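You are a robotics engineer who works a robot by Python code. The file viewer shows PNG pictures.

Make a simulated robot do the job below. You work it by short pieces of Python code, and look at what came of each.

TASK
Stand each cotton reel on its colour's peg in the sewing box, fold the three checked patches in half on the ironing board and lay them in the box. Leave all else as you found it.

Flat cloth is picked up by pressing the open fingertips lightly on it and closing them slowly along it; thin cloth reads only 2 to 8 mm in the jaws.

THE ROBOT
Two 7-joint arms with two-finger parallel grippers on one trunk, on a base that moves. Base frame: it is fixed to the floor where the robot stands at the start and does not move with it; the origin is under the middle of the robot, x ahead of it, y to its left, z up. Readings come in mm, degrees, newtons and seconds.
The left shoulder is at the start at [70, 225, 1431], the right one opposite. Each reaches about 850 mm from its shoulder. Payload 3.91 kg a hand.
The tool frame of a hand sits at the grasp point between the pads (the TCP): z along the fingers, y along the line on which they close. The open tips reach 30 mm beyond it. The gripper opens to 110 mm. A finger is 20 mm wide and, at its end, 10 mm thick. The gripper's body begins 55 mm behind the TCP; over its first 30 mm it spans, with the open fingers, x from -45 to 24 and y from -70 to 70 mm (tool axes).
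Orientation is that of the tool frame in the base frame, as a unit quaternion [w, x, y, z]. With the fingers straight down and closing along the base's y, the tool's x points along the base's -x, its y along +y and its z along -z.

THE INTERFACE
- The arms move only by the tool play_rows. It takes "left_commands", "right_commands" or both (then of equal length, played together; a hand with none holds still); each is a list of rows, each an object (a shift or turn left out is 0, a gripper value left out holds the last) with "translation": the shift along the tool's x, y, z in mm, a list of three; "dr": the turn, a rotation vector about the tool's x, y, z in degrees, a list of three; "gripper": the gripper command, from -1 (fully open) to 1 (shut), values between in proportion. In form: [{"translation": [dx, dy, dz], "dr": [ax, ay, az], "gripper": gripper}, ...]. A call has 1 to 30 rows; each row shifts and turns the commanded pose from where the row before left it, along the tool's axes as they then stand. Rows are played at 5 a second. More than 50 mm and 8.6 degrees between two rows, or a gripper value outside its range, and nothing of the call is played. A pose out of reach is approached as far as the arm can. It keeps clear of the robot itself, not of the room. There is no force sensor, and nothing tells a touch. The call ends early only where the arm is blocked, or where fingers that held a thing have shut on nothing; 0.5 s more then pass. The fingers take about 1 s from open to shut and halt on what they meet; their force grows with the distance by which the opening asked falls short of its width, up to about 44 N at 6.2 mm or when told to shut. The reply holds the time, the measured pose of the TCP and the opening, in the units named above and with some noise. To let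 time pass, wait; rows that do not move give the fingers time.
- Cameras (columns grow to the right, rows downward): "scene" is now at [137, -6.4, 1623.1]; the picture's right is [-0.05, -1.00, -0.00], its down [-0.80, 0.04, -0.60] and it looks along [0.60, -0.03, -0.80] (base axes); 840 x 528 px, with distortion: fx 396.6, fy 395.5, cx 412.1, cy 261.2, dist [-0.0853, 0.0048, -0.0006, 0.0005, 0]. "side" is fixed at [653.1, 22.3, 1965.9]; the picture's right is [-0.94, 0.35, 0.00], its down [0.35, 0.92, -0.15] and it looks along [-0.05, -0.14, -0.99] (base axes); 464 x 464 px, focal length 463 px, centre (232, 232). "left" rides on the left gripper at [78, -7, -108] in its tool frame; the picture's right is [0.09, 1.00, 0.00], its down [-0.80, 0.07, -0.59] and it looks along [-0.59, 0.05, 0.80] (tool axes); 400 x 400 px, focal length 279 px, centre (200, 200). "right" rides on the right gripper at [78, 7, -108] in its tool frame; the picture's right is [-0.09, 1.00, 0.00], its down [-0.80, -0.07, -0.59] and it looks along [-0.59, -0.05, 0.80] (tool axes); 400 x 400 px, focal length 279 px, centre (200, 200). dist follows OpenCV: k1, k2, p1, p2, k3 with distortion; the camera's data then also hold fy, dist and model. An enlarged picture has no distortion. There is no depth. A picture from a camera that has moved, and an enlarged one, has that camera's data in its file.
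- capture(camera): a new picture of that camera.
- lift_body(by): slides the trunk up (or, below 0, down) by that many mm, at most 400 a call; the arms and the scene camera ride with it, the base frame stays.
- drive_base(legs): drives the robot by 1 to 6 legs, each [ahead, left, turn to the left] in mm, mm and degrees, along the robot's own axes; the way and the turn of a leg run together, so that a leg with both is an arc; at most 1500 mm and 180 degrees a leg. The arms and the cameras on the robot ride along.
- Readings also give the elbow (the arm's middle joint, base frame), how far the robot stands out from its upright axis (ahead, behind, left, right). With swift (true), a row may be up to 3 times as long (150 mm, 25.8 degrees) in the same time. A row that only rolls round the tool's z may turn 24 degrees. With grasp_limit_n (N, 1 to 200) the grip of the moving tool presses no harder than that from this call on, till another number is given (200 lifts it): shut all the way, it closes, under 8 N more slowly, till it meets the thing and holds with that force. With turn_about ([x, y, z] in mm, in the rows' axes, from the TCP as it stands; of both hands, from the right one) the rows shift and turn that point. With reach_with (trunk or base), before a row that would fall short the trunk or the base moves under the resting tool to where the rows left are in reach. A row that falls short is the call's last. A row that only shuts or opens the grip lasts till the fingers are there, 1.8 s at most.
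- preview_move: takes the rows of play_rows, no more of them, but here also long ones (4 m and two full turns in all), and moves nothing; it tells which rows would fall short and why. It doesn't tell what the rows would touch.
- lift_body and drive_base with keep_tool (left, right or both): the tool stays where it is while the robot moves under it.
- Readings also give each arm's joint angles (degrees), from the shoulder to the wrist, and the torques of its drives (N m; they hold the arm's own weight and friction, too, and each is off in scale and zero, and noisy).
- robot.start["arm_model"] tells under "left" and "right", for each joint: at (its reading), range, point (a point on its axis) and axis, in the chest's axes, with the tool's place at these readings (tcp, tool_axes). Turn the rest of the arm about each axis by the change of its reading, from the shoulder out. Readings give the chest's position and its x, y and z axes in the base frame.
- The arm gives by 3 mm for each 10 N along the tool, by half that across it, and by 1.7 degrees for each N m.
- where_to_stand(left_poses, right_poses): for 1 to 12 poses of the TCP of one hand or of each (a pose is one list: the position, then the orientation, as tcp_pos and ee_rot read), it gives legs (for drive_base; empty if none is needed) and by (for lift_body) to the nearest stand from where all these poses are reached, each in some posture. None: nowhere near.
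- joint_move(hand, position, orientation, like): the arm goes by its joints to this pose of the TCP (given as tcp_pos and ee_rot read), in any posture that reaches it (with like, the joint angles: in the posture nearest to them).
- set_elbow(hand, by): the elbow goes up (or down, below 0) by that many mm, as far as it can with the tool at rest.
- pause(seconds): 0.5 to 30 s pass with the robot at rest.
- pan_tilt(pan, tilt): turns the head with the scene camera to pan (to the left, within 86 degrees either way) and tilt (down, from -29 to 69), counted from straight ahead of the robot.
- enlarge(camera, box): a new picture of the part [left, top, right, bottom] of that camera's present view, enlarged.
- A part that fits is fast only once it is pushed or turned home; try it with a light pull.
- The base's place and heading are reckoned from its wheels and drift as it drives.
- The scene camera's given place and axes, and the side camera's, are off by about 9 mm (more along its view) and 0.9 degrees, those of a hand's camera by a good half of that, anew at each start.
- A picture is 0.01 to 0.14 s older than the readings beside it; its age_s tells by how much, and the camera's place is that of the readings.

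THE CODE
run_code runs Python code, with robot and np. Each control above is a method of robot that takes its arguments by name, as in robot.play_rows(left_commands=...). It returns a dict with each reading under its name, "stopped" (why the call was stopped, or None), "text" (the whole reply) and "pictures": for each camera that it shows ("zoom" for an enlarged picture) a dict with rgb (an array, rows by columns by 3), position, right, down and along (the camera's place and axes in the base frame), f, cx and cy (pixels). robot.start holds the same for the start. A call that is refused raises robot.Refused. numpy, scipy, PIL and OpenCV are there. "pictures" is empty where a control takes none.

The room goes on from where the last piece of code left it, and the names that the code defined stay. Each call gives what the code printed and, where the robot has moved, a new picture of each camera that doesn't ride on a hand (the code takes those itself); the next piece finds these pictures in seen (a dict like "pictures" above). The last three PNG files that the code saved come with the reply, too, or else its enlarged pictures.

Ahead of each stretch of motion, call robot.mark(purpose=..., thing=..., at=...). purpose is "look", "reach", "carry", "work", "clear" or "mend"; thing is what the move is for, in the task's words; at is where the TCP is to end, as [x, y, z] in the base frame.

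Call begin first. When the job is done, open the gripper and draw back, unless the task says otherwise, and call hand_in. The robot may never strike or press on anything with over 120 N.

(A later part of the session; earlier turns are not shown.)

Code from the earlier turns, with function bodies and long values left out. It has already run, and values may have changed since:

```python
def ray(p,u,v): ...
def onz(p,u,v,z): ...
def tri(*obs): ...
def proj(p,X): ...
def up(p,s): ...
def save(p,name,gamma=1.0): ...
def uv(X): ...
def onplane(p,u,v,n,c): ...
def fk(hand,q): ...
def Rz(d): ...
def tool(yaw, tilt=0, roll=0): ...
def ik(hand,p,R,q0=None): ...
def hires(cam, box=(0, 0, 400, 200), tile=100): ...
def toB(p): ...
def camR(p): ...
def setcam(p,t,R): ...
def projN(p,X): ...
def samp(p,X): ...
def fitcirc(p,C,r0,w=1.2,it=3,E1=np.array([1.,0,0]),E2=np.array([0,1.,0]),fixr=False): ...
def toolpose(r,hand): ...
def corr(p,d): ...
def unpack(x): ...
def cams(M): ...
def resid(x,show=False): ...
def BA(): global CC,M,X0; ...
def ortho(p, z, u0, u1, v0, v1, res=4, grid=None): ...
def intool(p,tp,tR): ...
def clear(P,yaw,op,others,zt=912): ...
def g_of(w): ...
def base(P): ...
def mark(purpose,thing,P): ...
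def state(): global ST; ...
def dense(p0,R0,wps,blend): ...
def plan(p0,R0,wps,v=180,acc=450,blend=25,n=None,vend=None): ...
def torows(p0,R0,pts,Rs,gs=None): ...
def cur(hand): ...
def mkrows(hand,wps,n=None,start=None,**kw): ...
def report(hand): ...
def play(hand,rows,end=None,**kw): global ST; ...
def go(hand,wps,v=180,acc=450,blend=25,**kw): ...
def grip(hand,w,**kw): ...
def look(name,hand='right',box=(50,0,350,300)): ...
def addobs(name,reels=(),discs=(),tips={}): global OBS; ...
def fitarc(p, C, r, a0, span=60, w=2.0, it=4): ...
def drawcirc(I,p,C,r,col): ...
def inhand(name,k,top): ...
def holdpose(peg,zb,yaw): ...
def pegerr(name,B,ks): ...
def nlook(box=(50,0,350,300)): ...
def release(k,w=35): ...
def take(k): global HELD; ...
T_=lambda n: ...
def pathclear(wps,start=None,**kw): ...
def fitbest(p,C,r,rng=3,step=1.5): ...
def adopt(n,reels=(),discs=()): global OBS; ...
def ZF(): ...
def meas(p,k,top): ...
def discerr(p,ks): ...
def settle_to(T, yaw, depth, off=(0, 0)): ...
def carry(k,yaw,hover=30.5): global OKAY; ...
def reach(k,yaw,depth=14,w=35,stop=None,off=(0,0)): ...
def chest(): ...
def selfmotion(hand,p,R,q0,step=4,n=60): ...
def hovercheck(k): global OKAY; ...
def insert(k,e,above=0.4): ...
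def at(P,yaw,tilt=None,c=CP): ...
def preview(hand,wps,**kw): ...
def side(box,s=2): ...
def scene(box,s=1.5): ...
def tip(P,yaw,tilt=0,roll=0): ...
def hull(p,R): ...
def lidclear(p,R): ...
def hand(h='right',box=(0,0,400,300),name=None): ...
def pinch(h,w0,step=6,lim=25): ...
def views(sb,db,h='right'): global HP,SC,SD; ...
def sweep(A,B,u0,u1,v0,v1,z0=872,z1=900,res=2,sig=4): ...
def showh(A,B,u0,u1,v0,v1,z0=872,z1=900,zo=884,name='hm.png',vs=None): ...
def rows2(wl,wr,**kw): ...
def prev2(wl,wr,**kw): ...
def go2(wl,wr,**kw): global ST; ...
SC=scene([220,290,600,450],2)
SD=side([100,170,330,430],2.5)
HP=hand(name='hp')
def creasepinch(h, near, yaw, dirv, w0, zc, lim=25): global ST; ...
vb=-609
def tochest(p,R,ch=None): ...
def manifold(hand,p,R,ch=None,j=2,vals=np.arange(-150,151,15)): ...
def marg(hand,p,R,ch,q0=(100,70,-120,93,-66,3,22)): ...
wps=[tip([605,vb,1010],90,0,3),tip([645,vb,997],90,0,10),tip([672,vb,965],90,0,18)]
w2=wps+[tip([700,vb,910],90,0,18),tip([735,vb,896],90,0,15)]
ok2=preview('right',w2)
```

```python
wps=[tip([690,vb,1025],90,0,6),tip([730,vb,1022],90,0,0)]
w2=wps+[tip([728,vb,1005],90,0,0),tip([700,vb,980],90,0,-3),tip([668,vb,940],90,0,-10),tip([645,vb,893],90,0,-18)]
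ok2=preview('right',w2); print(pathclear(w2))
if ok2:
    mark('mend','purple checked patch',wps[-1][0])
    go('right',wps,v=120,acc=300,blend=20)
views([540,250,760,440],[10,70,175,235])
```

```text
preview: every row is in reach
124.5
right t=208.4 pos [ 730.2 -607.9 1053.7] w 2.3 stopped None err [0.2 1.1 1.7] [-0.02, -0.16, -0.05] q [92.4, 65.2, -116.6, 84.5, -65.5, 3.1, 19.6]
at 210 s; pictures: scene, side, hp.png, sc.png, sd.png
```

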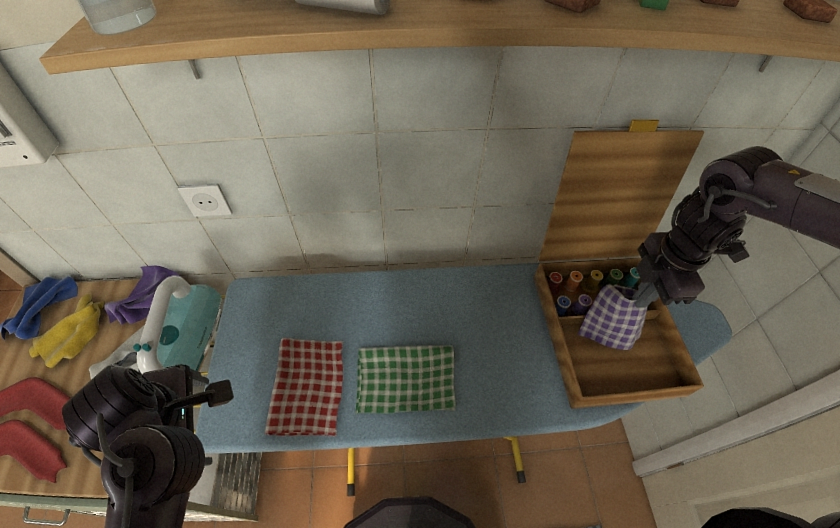

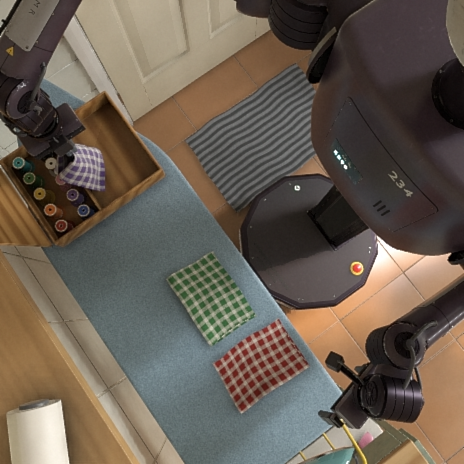

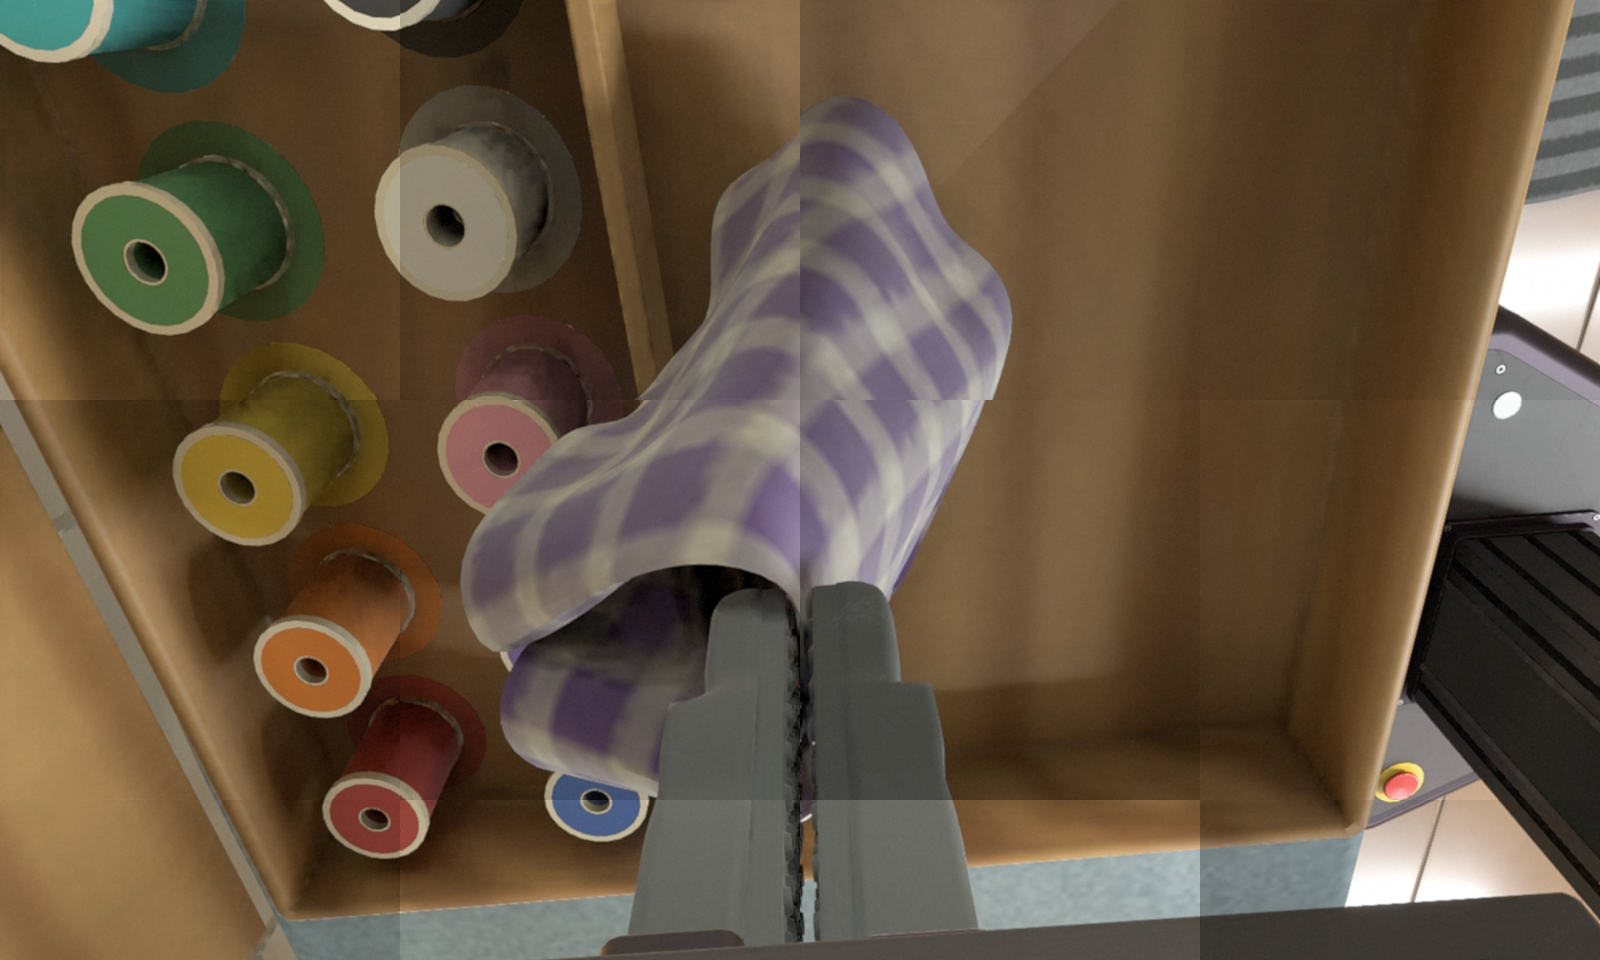

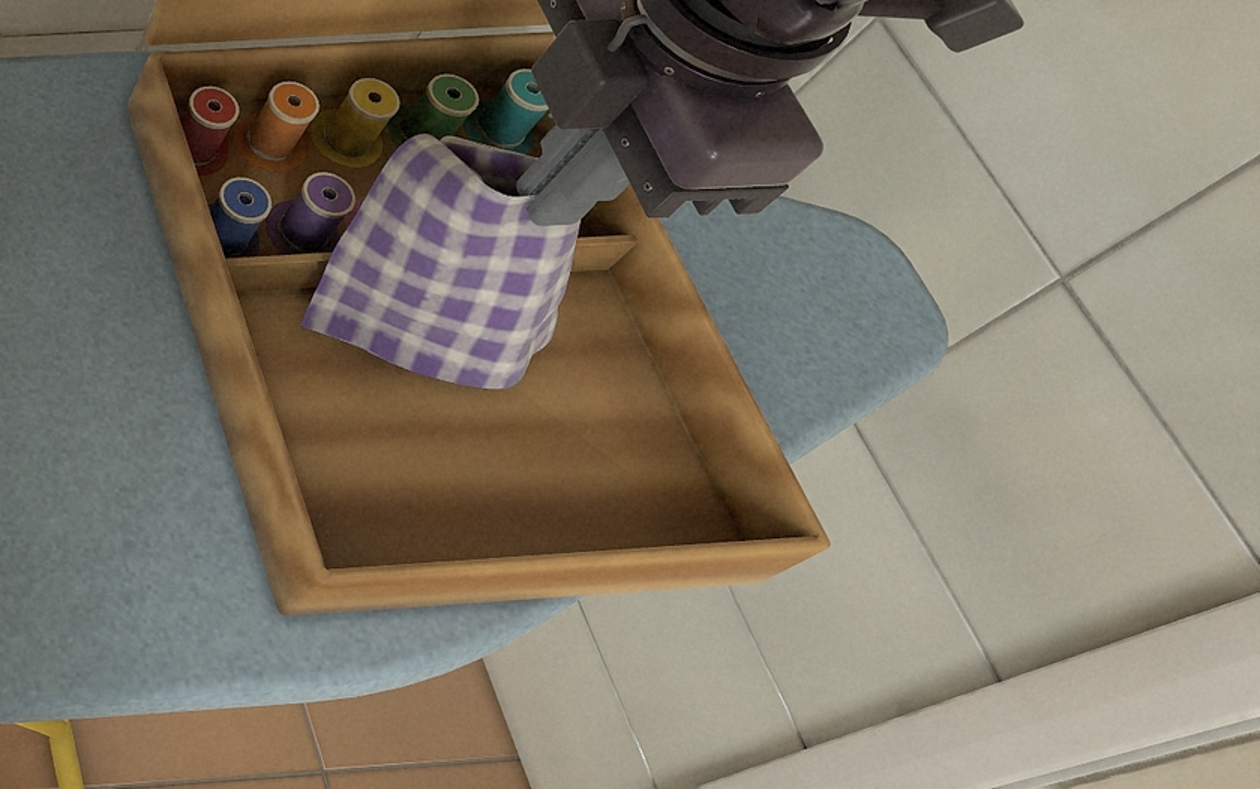

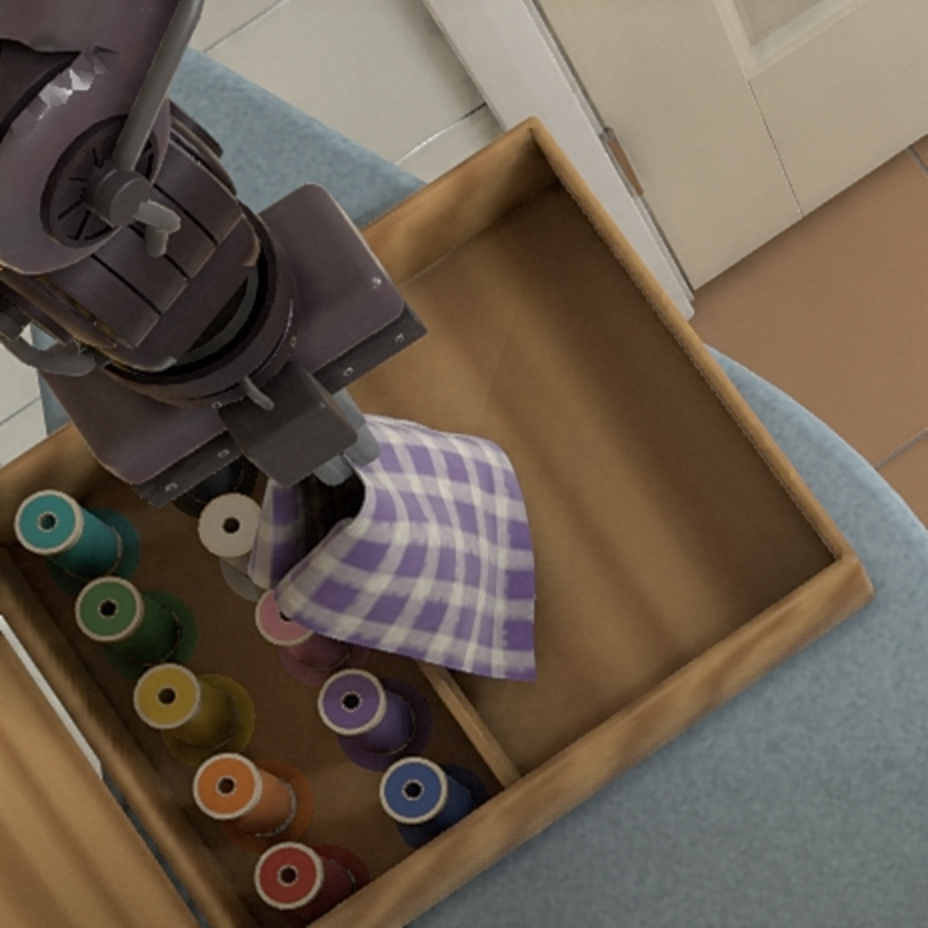

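```python
wps=[tip([724,vb,1003],90,0,-2),tip([700,vb,978],90,0,-8),tip([675,vb,945],90,0,-15)]
mark('carry','purple checked patch',wps[-1][0])
go('right',wps,v=80,acc=300,blend=20)
views([540,250,760,440],[10,70,175,235])
```

```text
right t=212.4 pos [ 667.  -607.7  975.3] w 2.3 stopped None err [-0.2  1.3  1.3] [-0.04, -0.25, 0.01] q [79.5, 80.2, -120.6, 100.0, -34.8, -12.5, 14.4]
at 212 s; pictures: scene, side, hp.png, sc.png, sd.png
```

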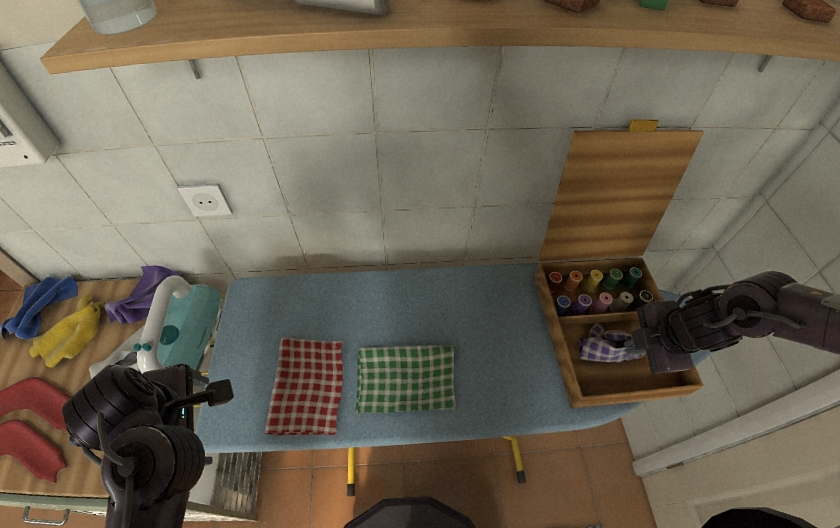

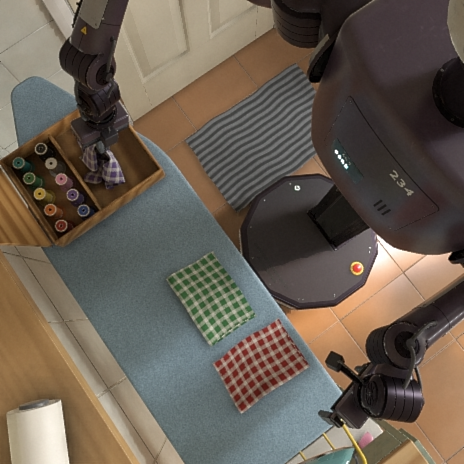

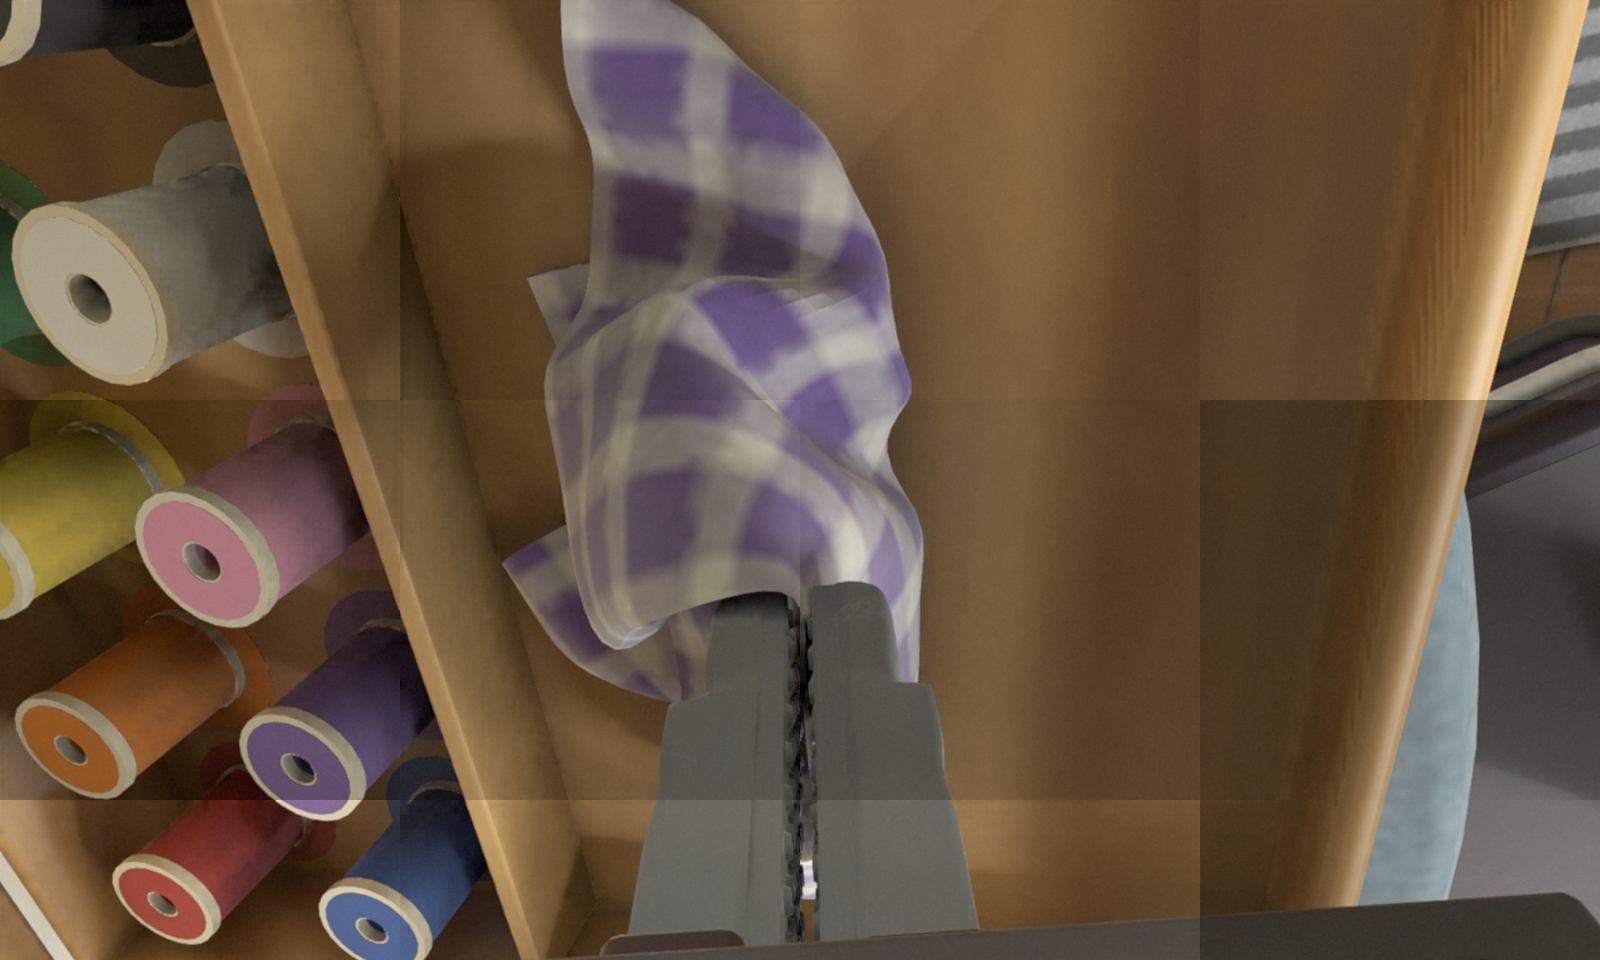

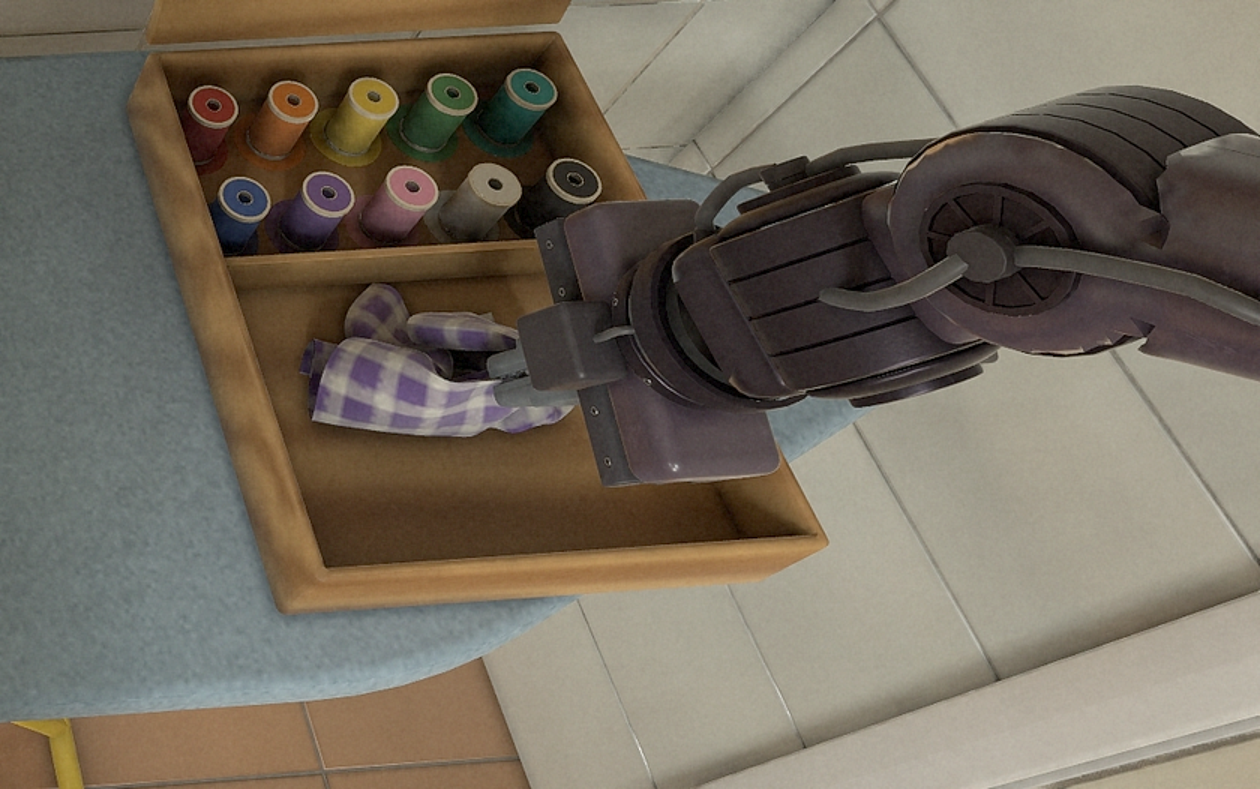

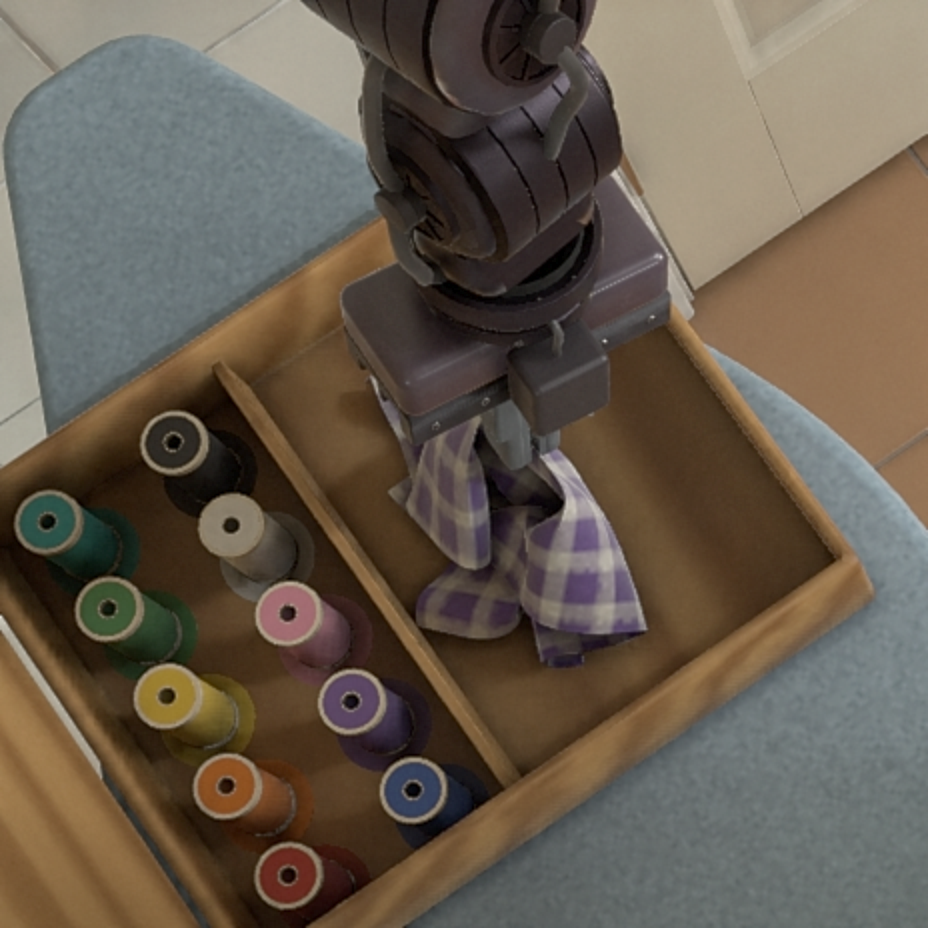

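```python
wps=[tip([645,vb,935],90,0,-15),tip([630,vb,905],90,0,-15)]
if preview('right',wps):
    mark('carry','purple checked patch',wps[-1][0])
    go('right',wps,v=70,acc=300,blend=15)
views([540,280,740,440],[20,85,170,225])
```

```text
preview: every row is in reach
right t=213.9 pos [ 621.9 -608.5  935. ] w 2.3 stopped None err [-0.3  0.5  1. ] [-0.02, -0.09, 0.01] q [72.4, 81.2, -123.7, 100.7, -24.6, -14.5, 11.7]
at 214 s; pictures: scene, side, hp.png, sc.png, sd.png
```

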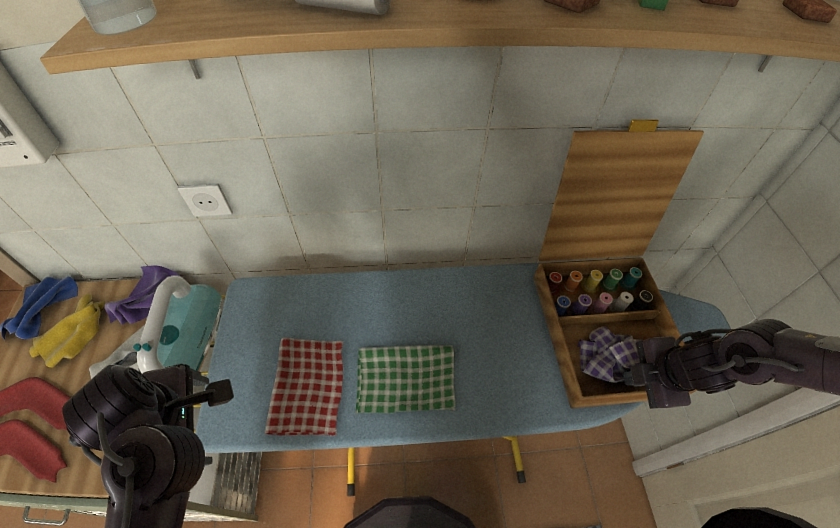

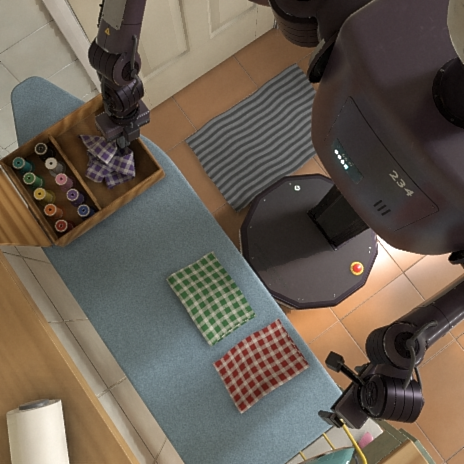

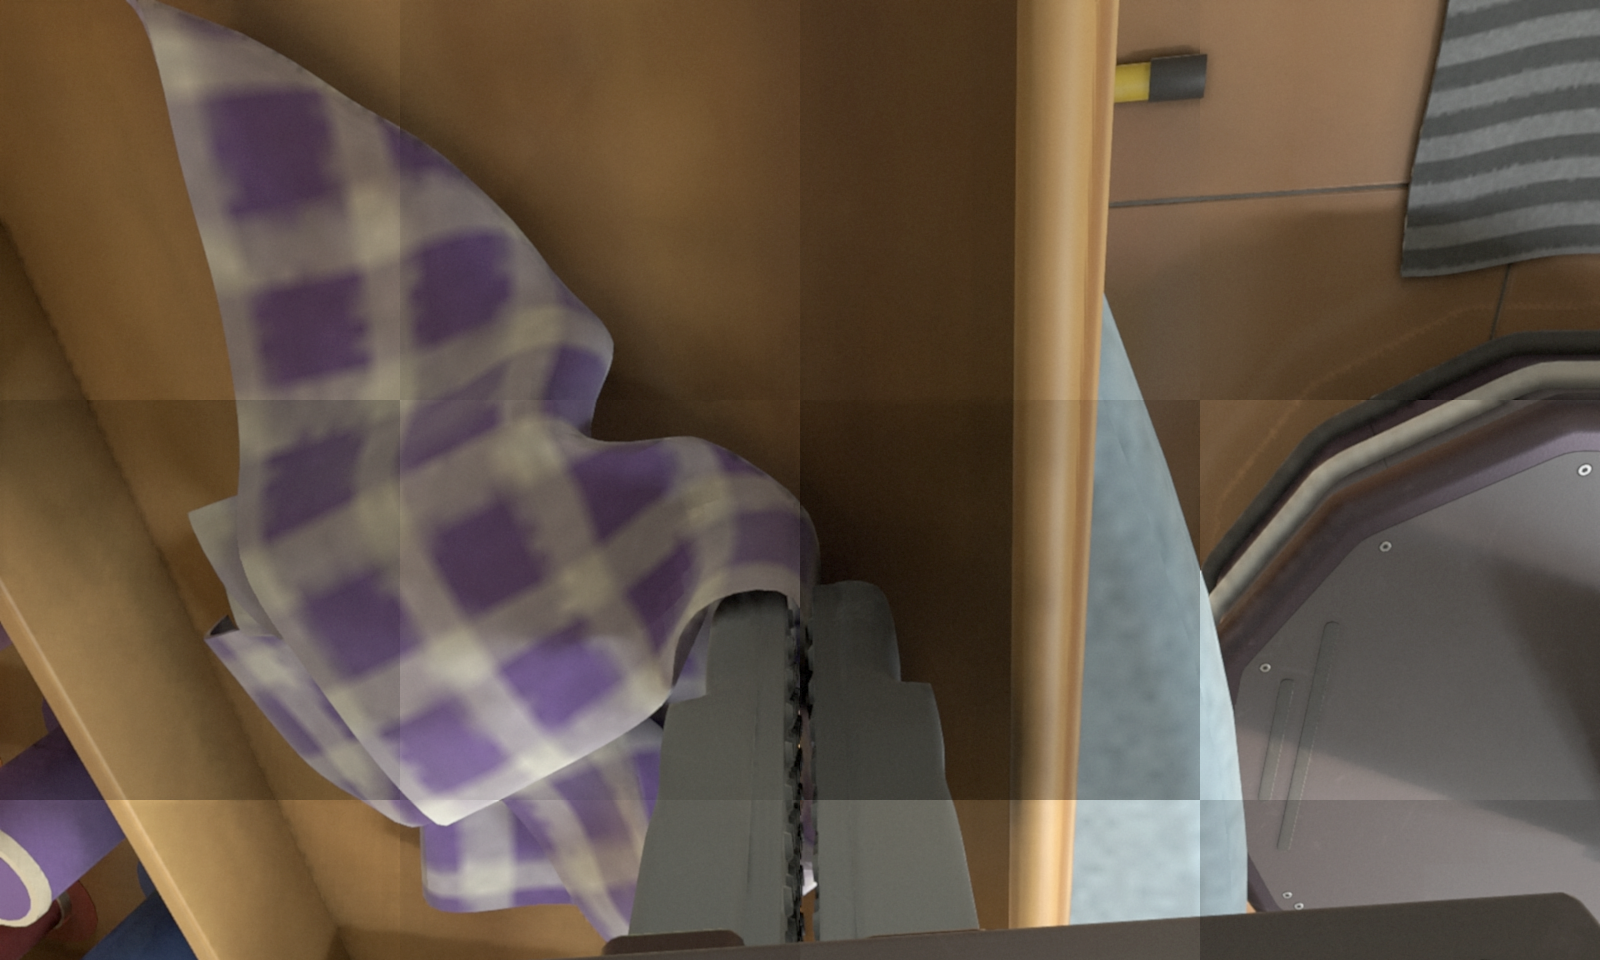

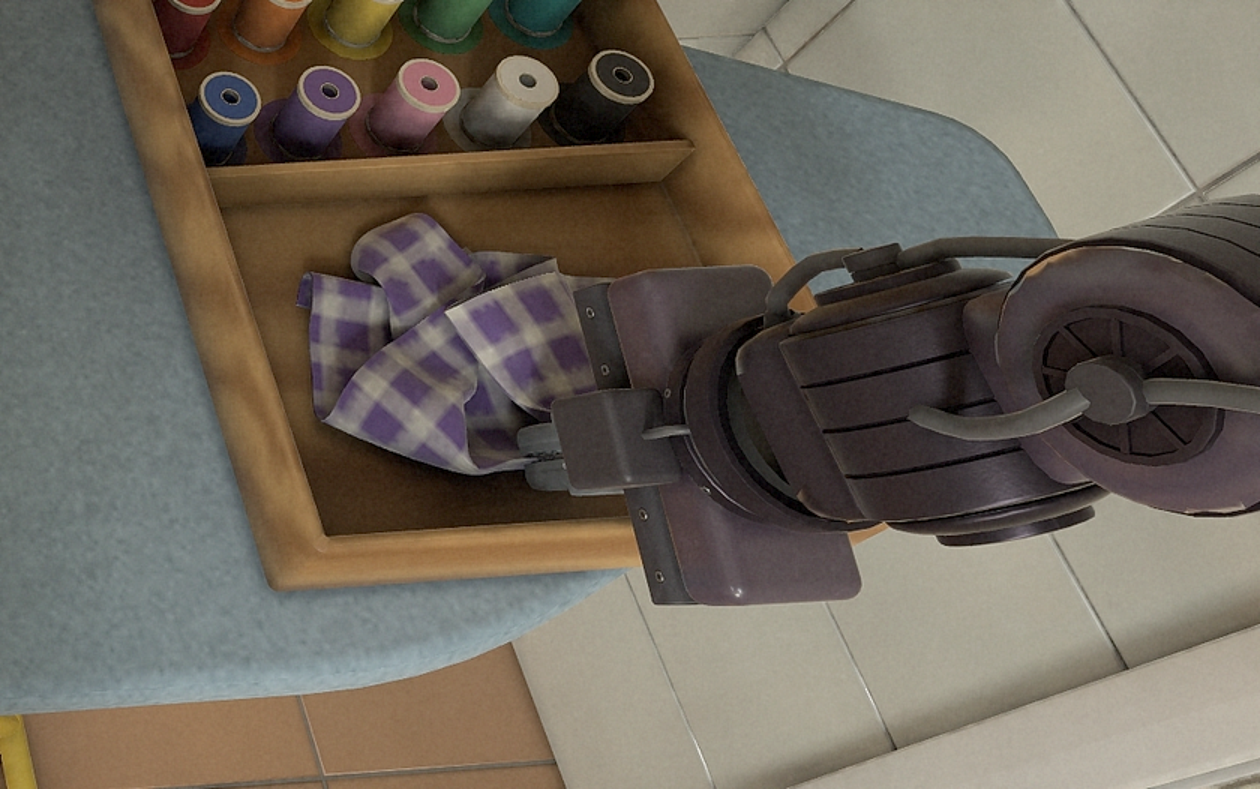

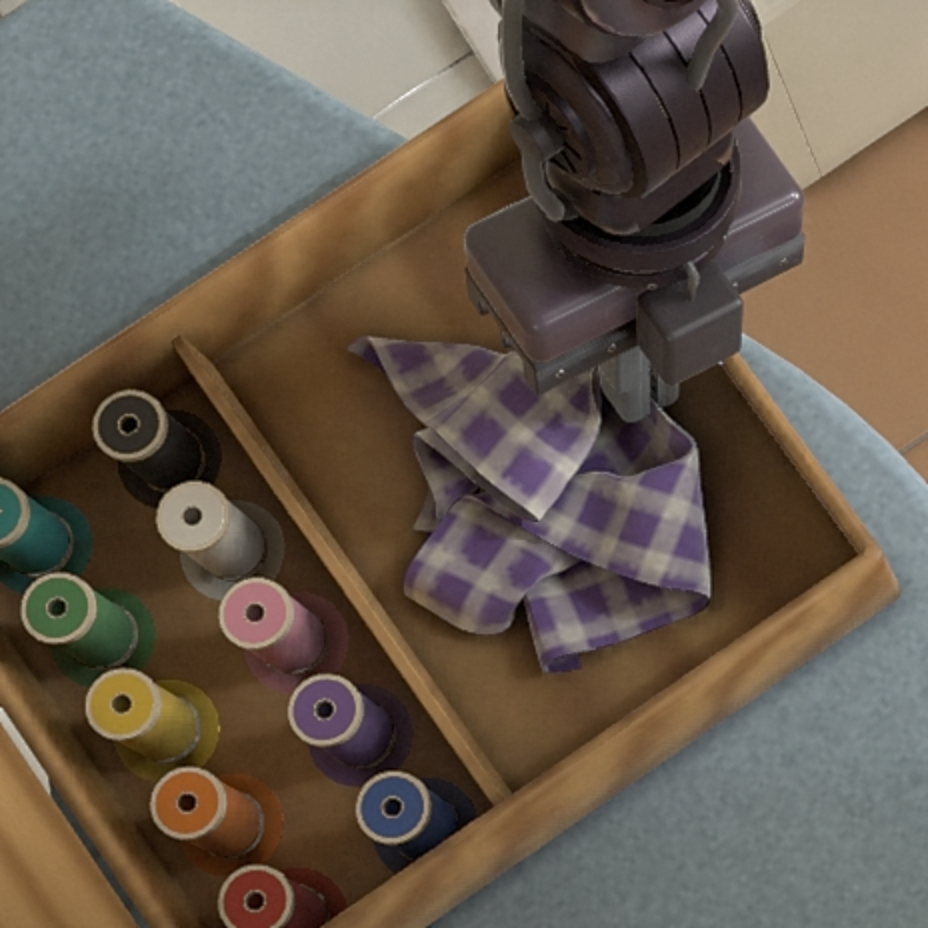

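```python
wps=[tip([660,vb,975],90,0,-8),tip([700,vb,1040],90,0,0),tip([722,vb,1025],90,0,0)]
w2=wps+[tip([728,vb,1008],90,0,0),tip([768,vb,950],90,0,3)]
if preview('right',w2):
    mark('mend','purple checked patch',wps[-1][0])
    go('right',wps,v=150,acc=400,blend=20)
views([540,250,760,440],[20,85,170,225])
```

```text
preview: every row is in reach
right t=216.2 pos [ 721.1 -608.5 1056.1] w 2.3 stopped None err [-0.9  0.5  1.1] [0.16, -0.02, -0.05] q [87.1, 67.8, -108.6, 86.0, -68.6, 0.4, 18.2]
at 219 s; pictures: scene, side, hp.png, sc.png, sd.png
```

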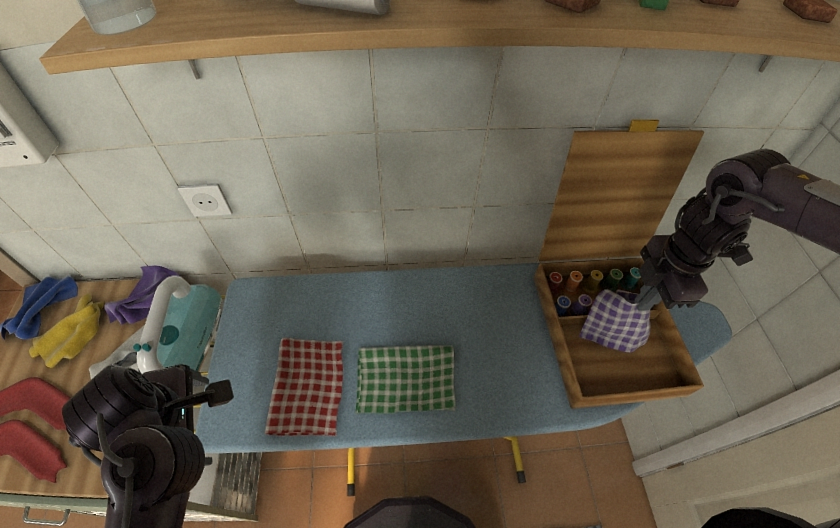

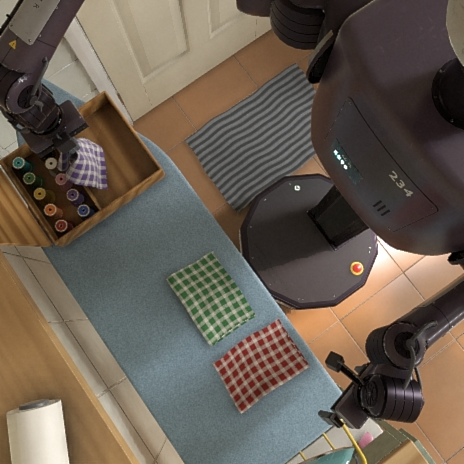

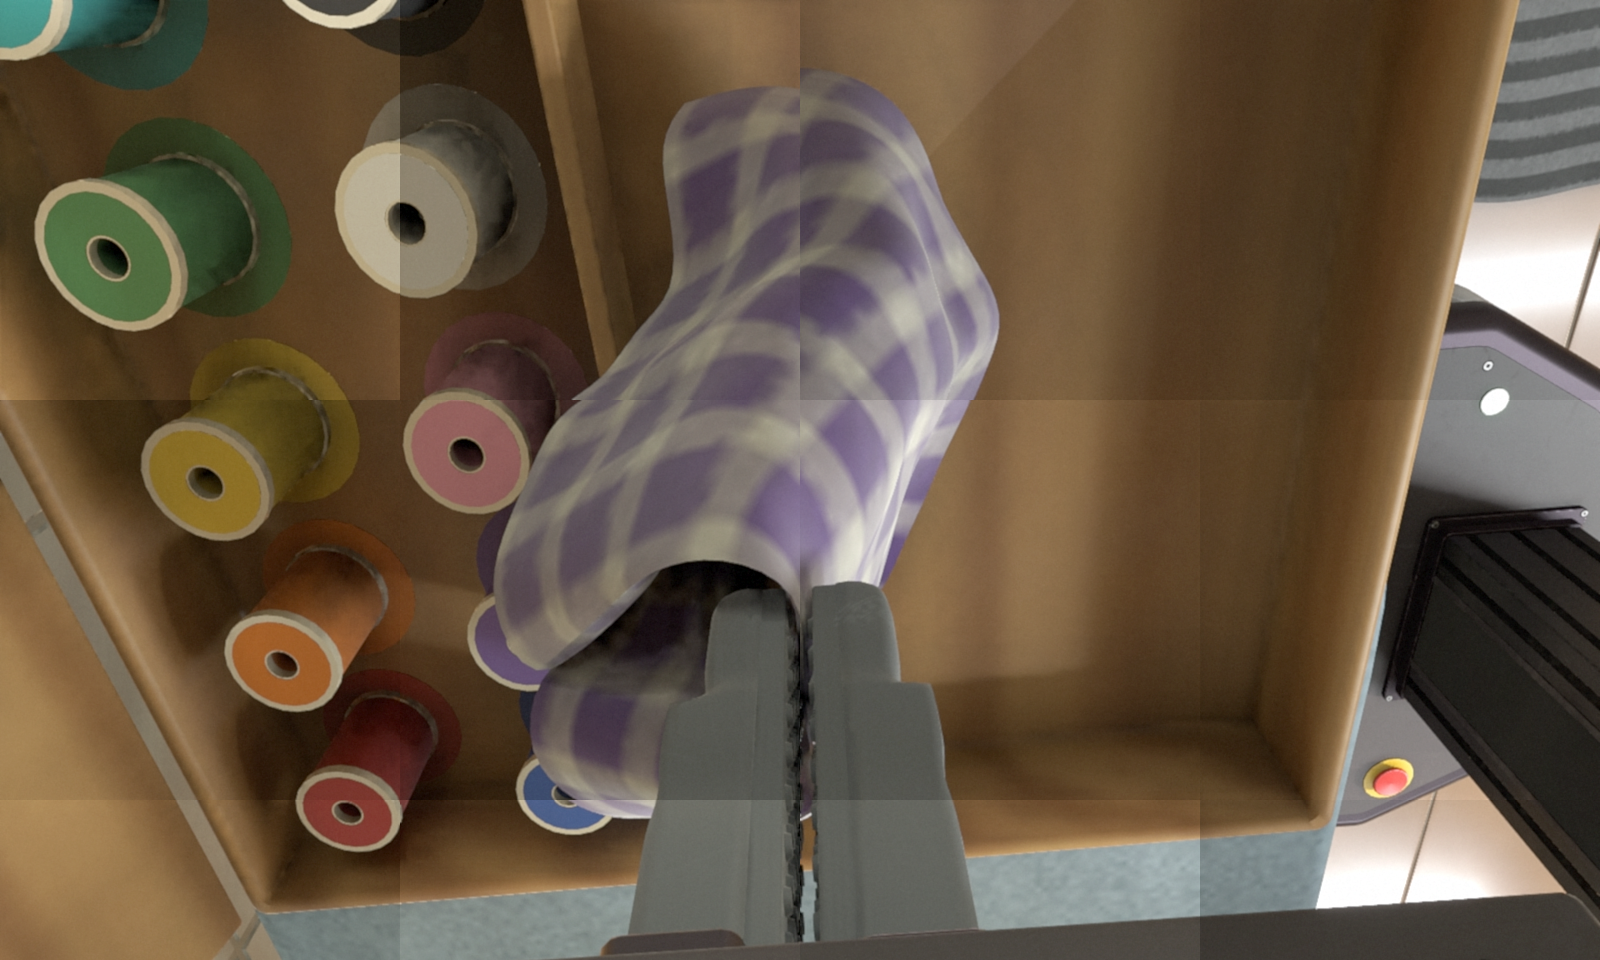

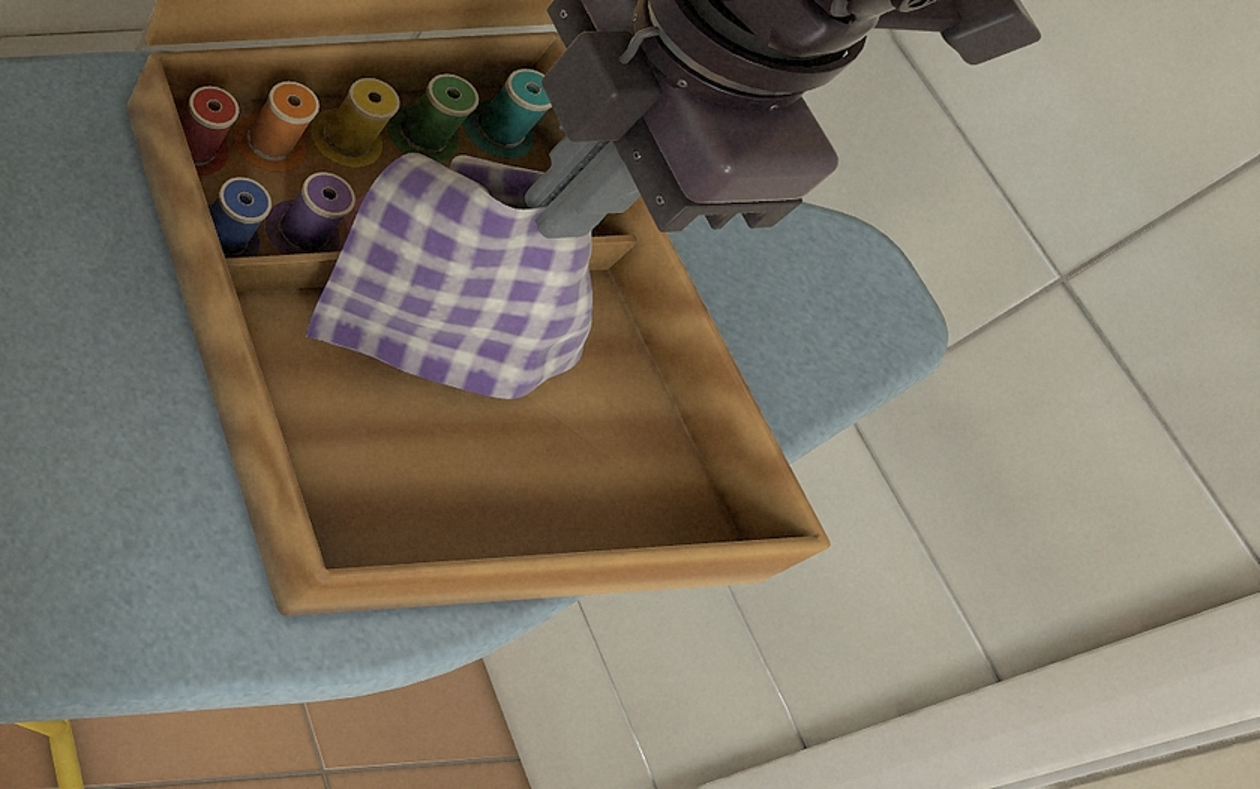

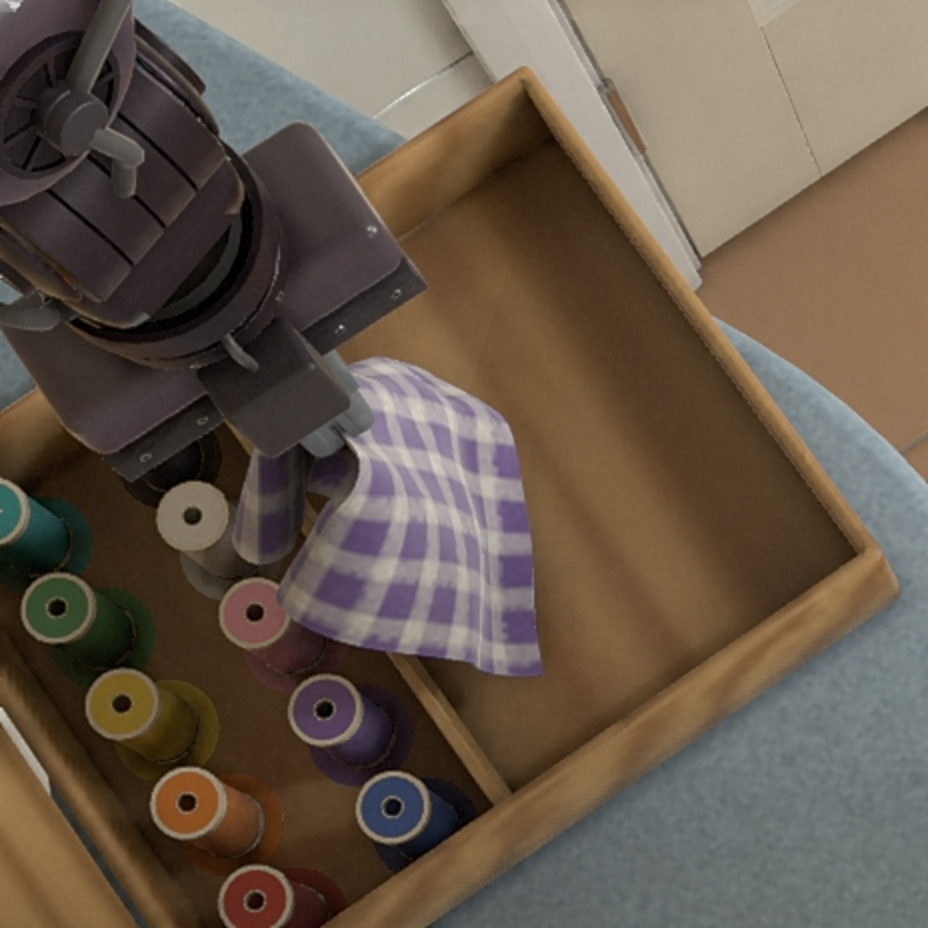

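```python
wps=[tip([725,vb,1006],90,0,0),tip([748,vb,982],90,0,0),tip([762,vb,950],90,0,0)]
mark('carry','purple checked patch',wps[-1][0])
go('right',wps,v=70,acc=300,blend=15)
views([540,250,760,440],[20,85,170,225])
```

```text
right t=221.4 pos [ 761.5 -608.5  981.2] w 2.3 stopped None err [-0.5  0.5  1.2] [0.16, -0.02, 0.11] q [79.1, 54.5, -112.7, 67.5, -58.1, 5.7, 15.7]
at 221 s; pictures: scene, side, hp.png, sc.png, sd.png
```

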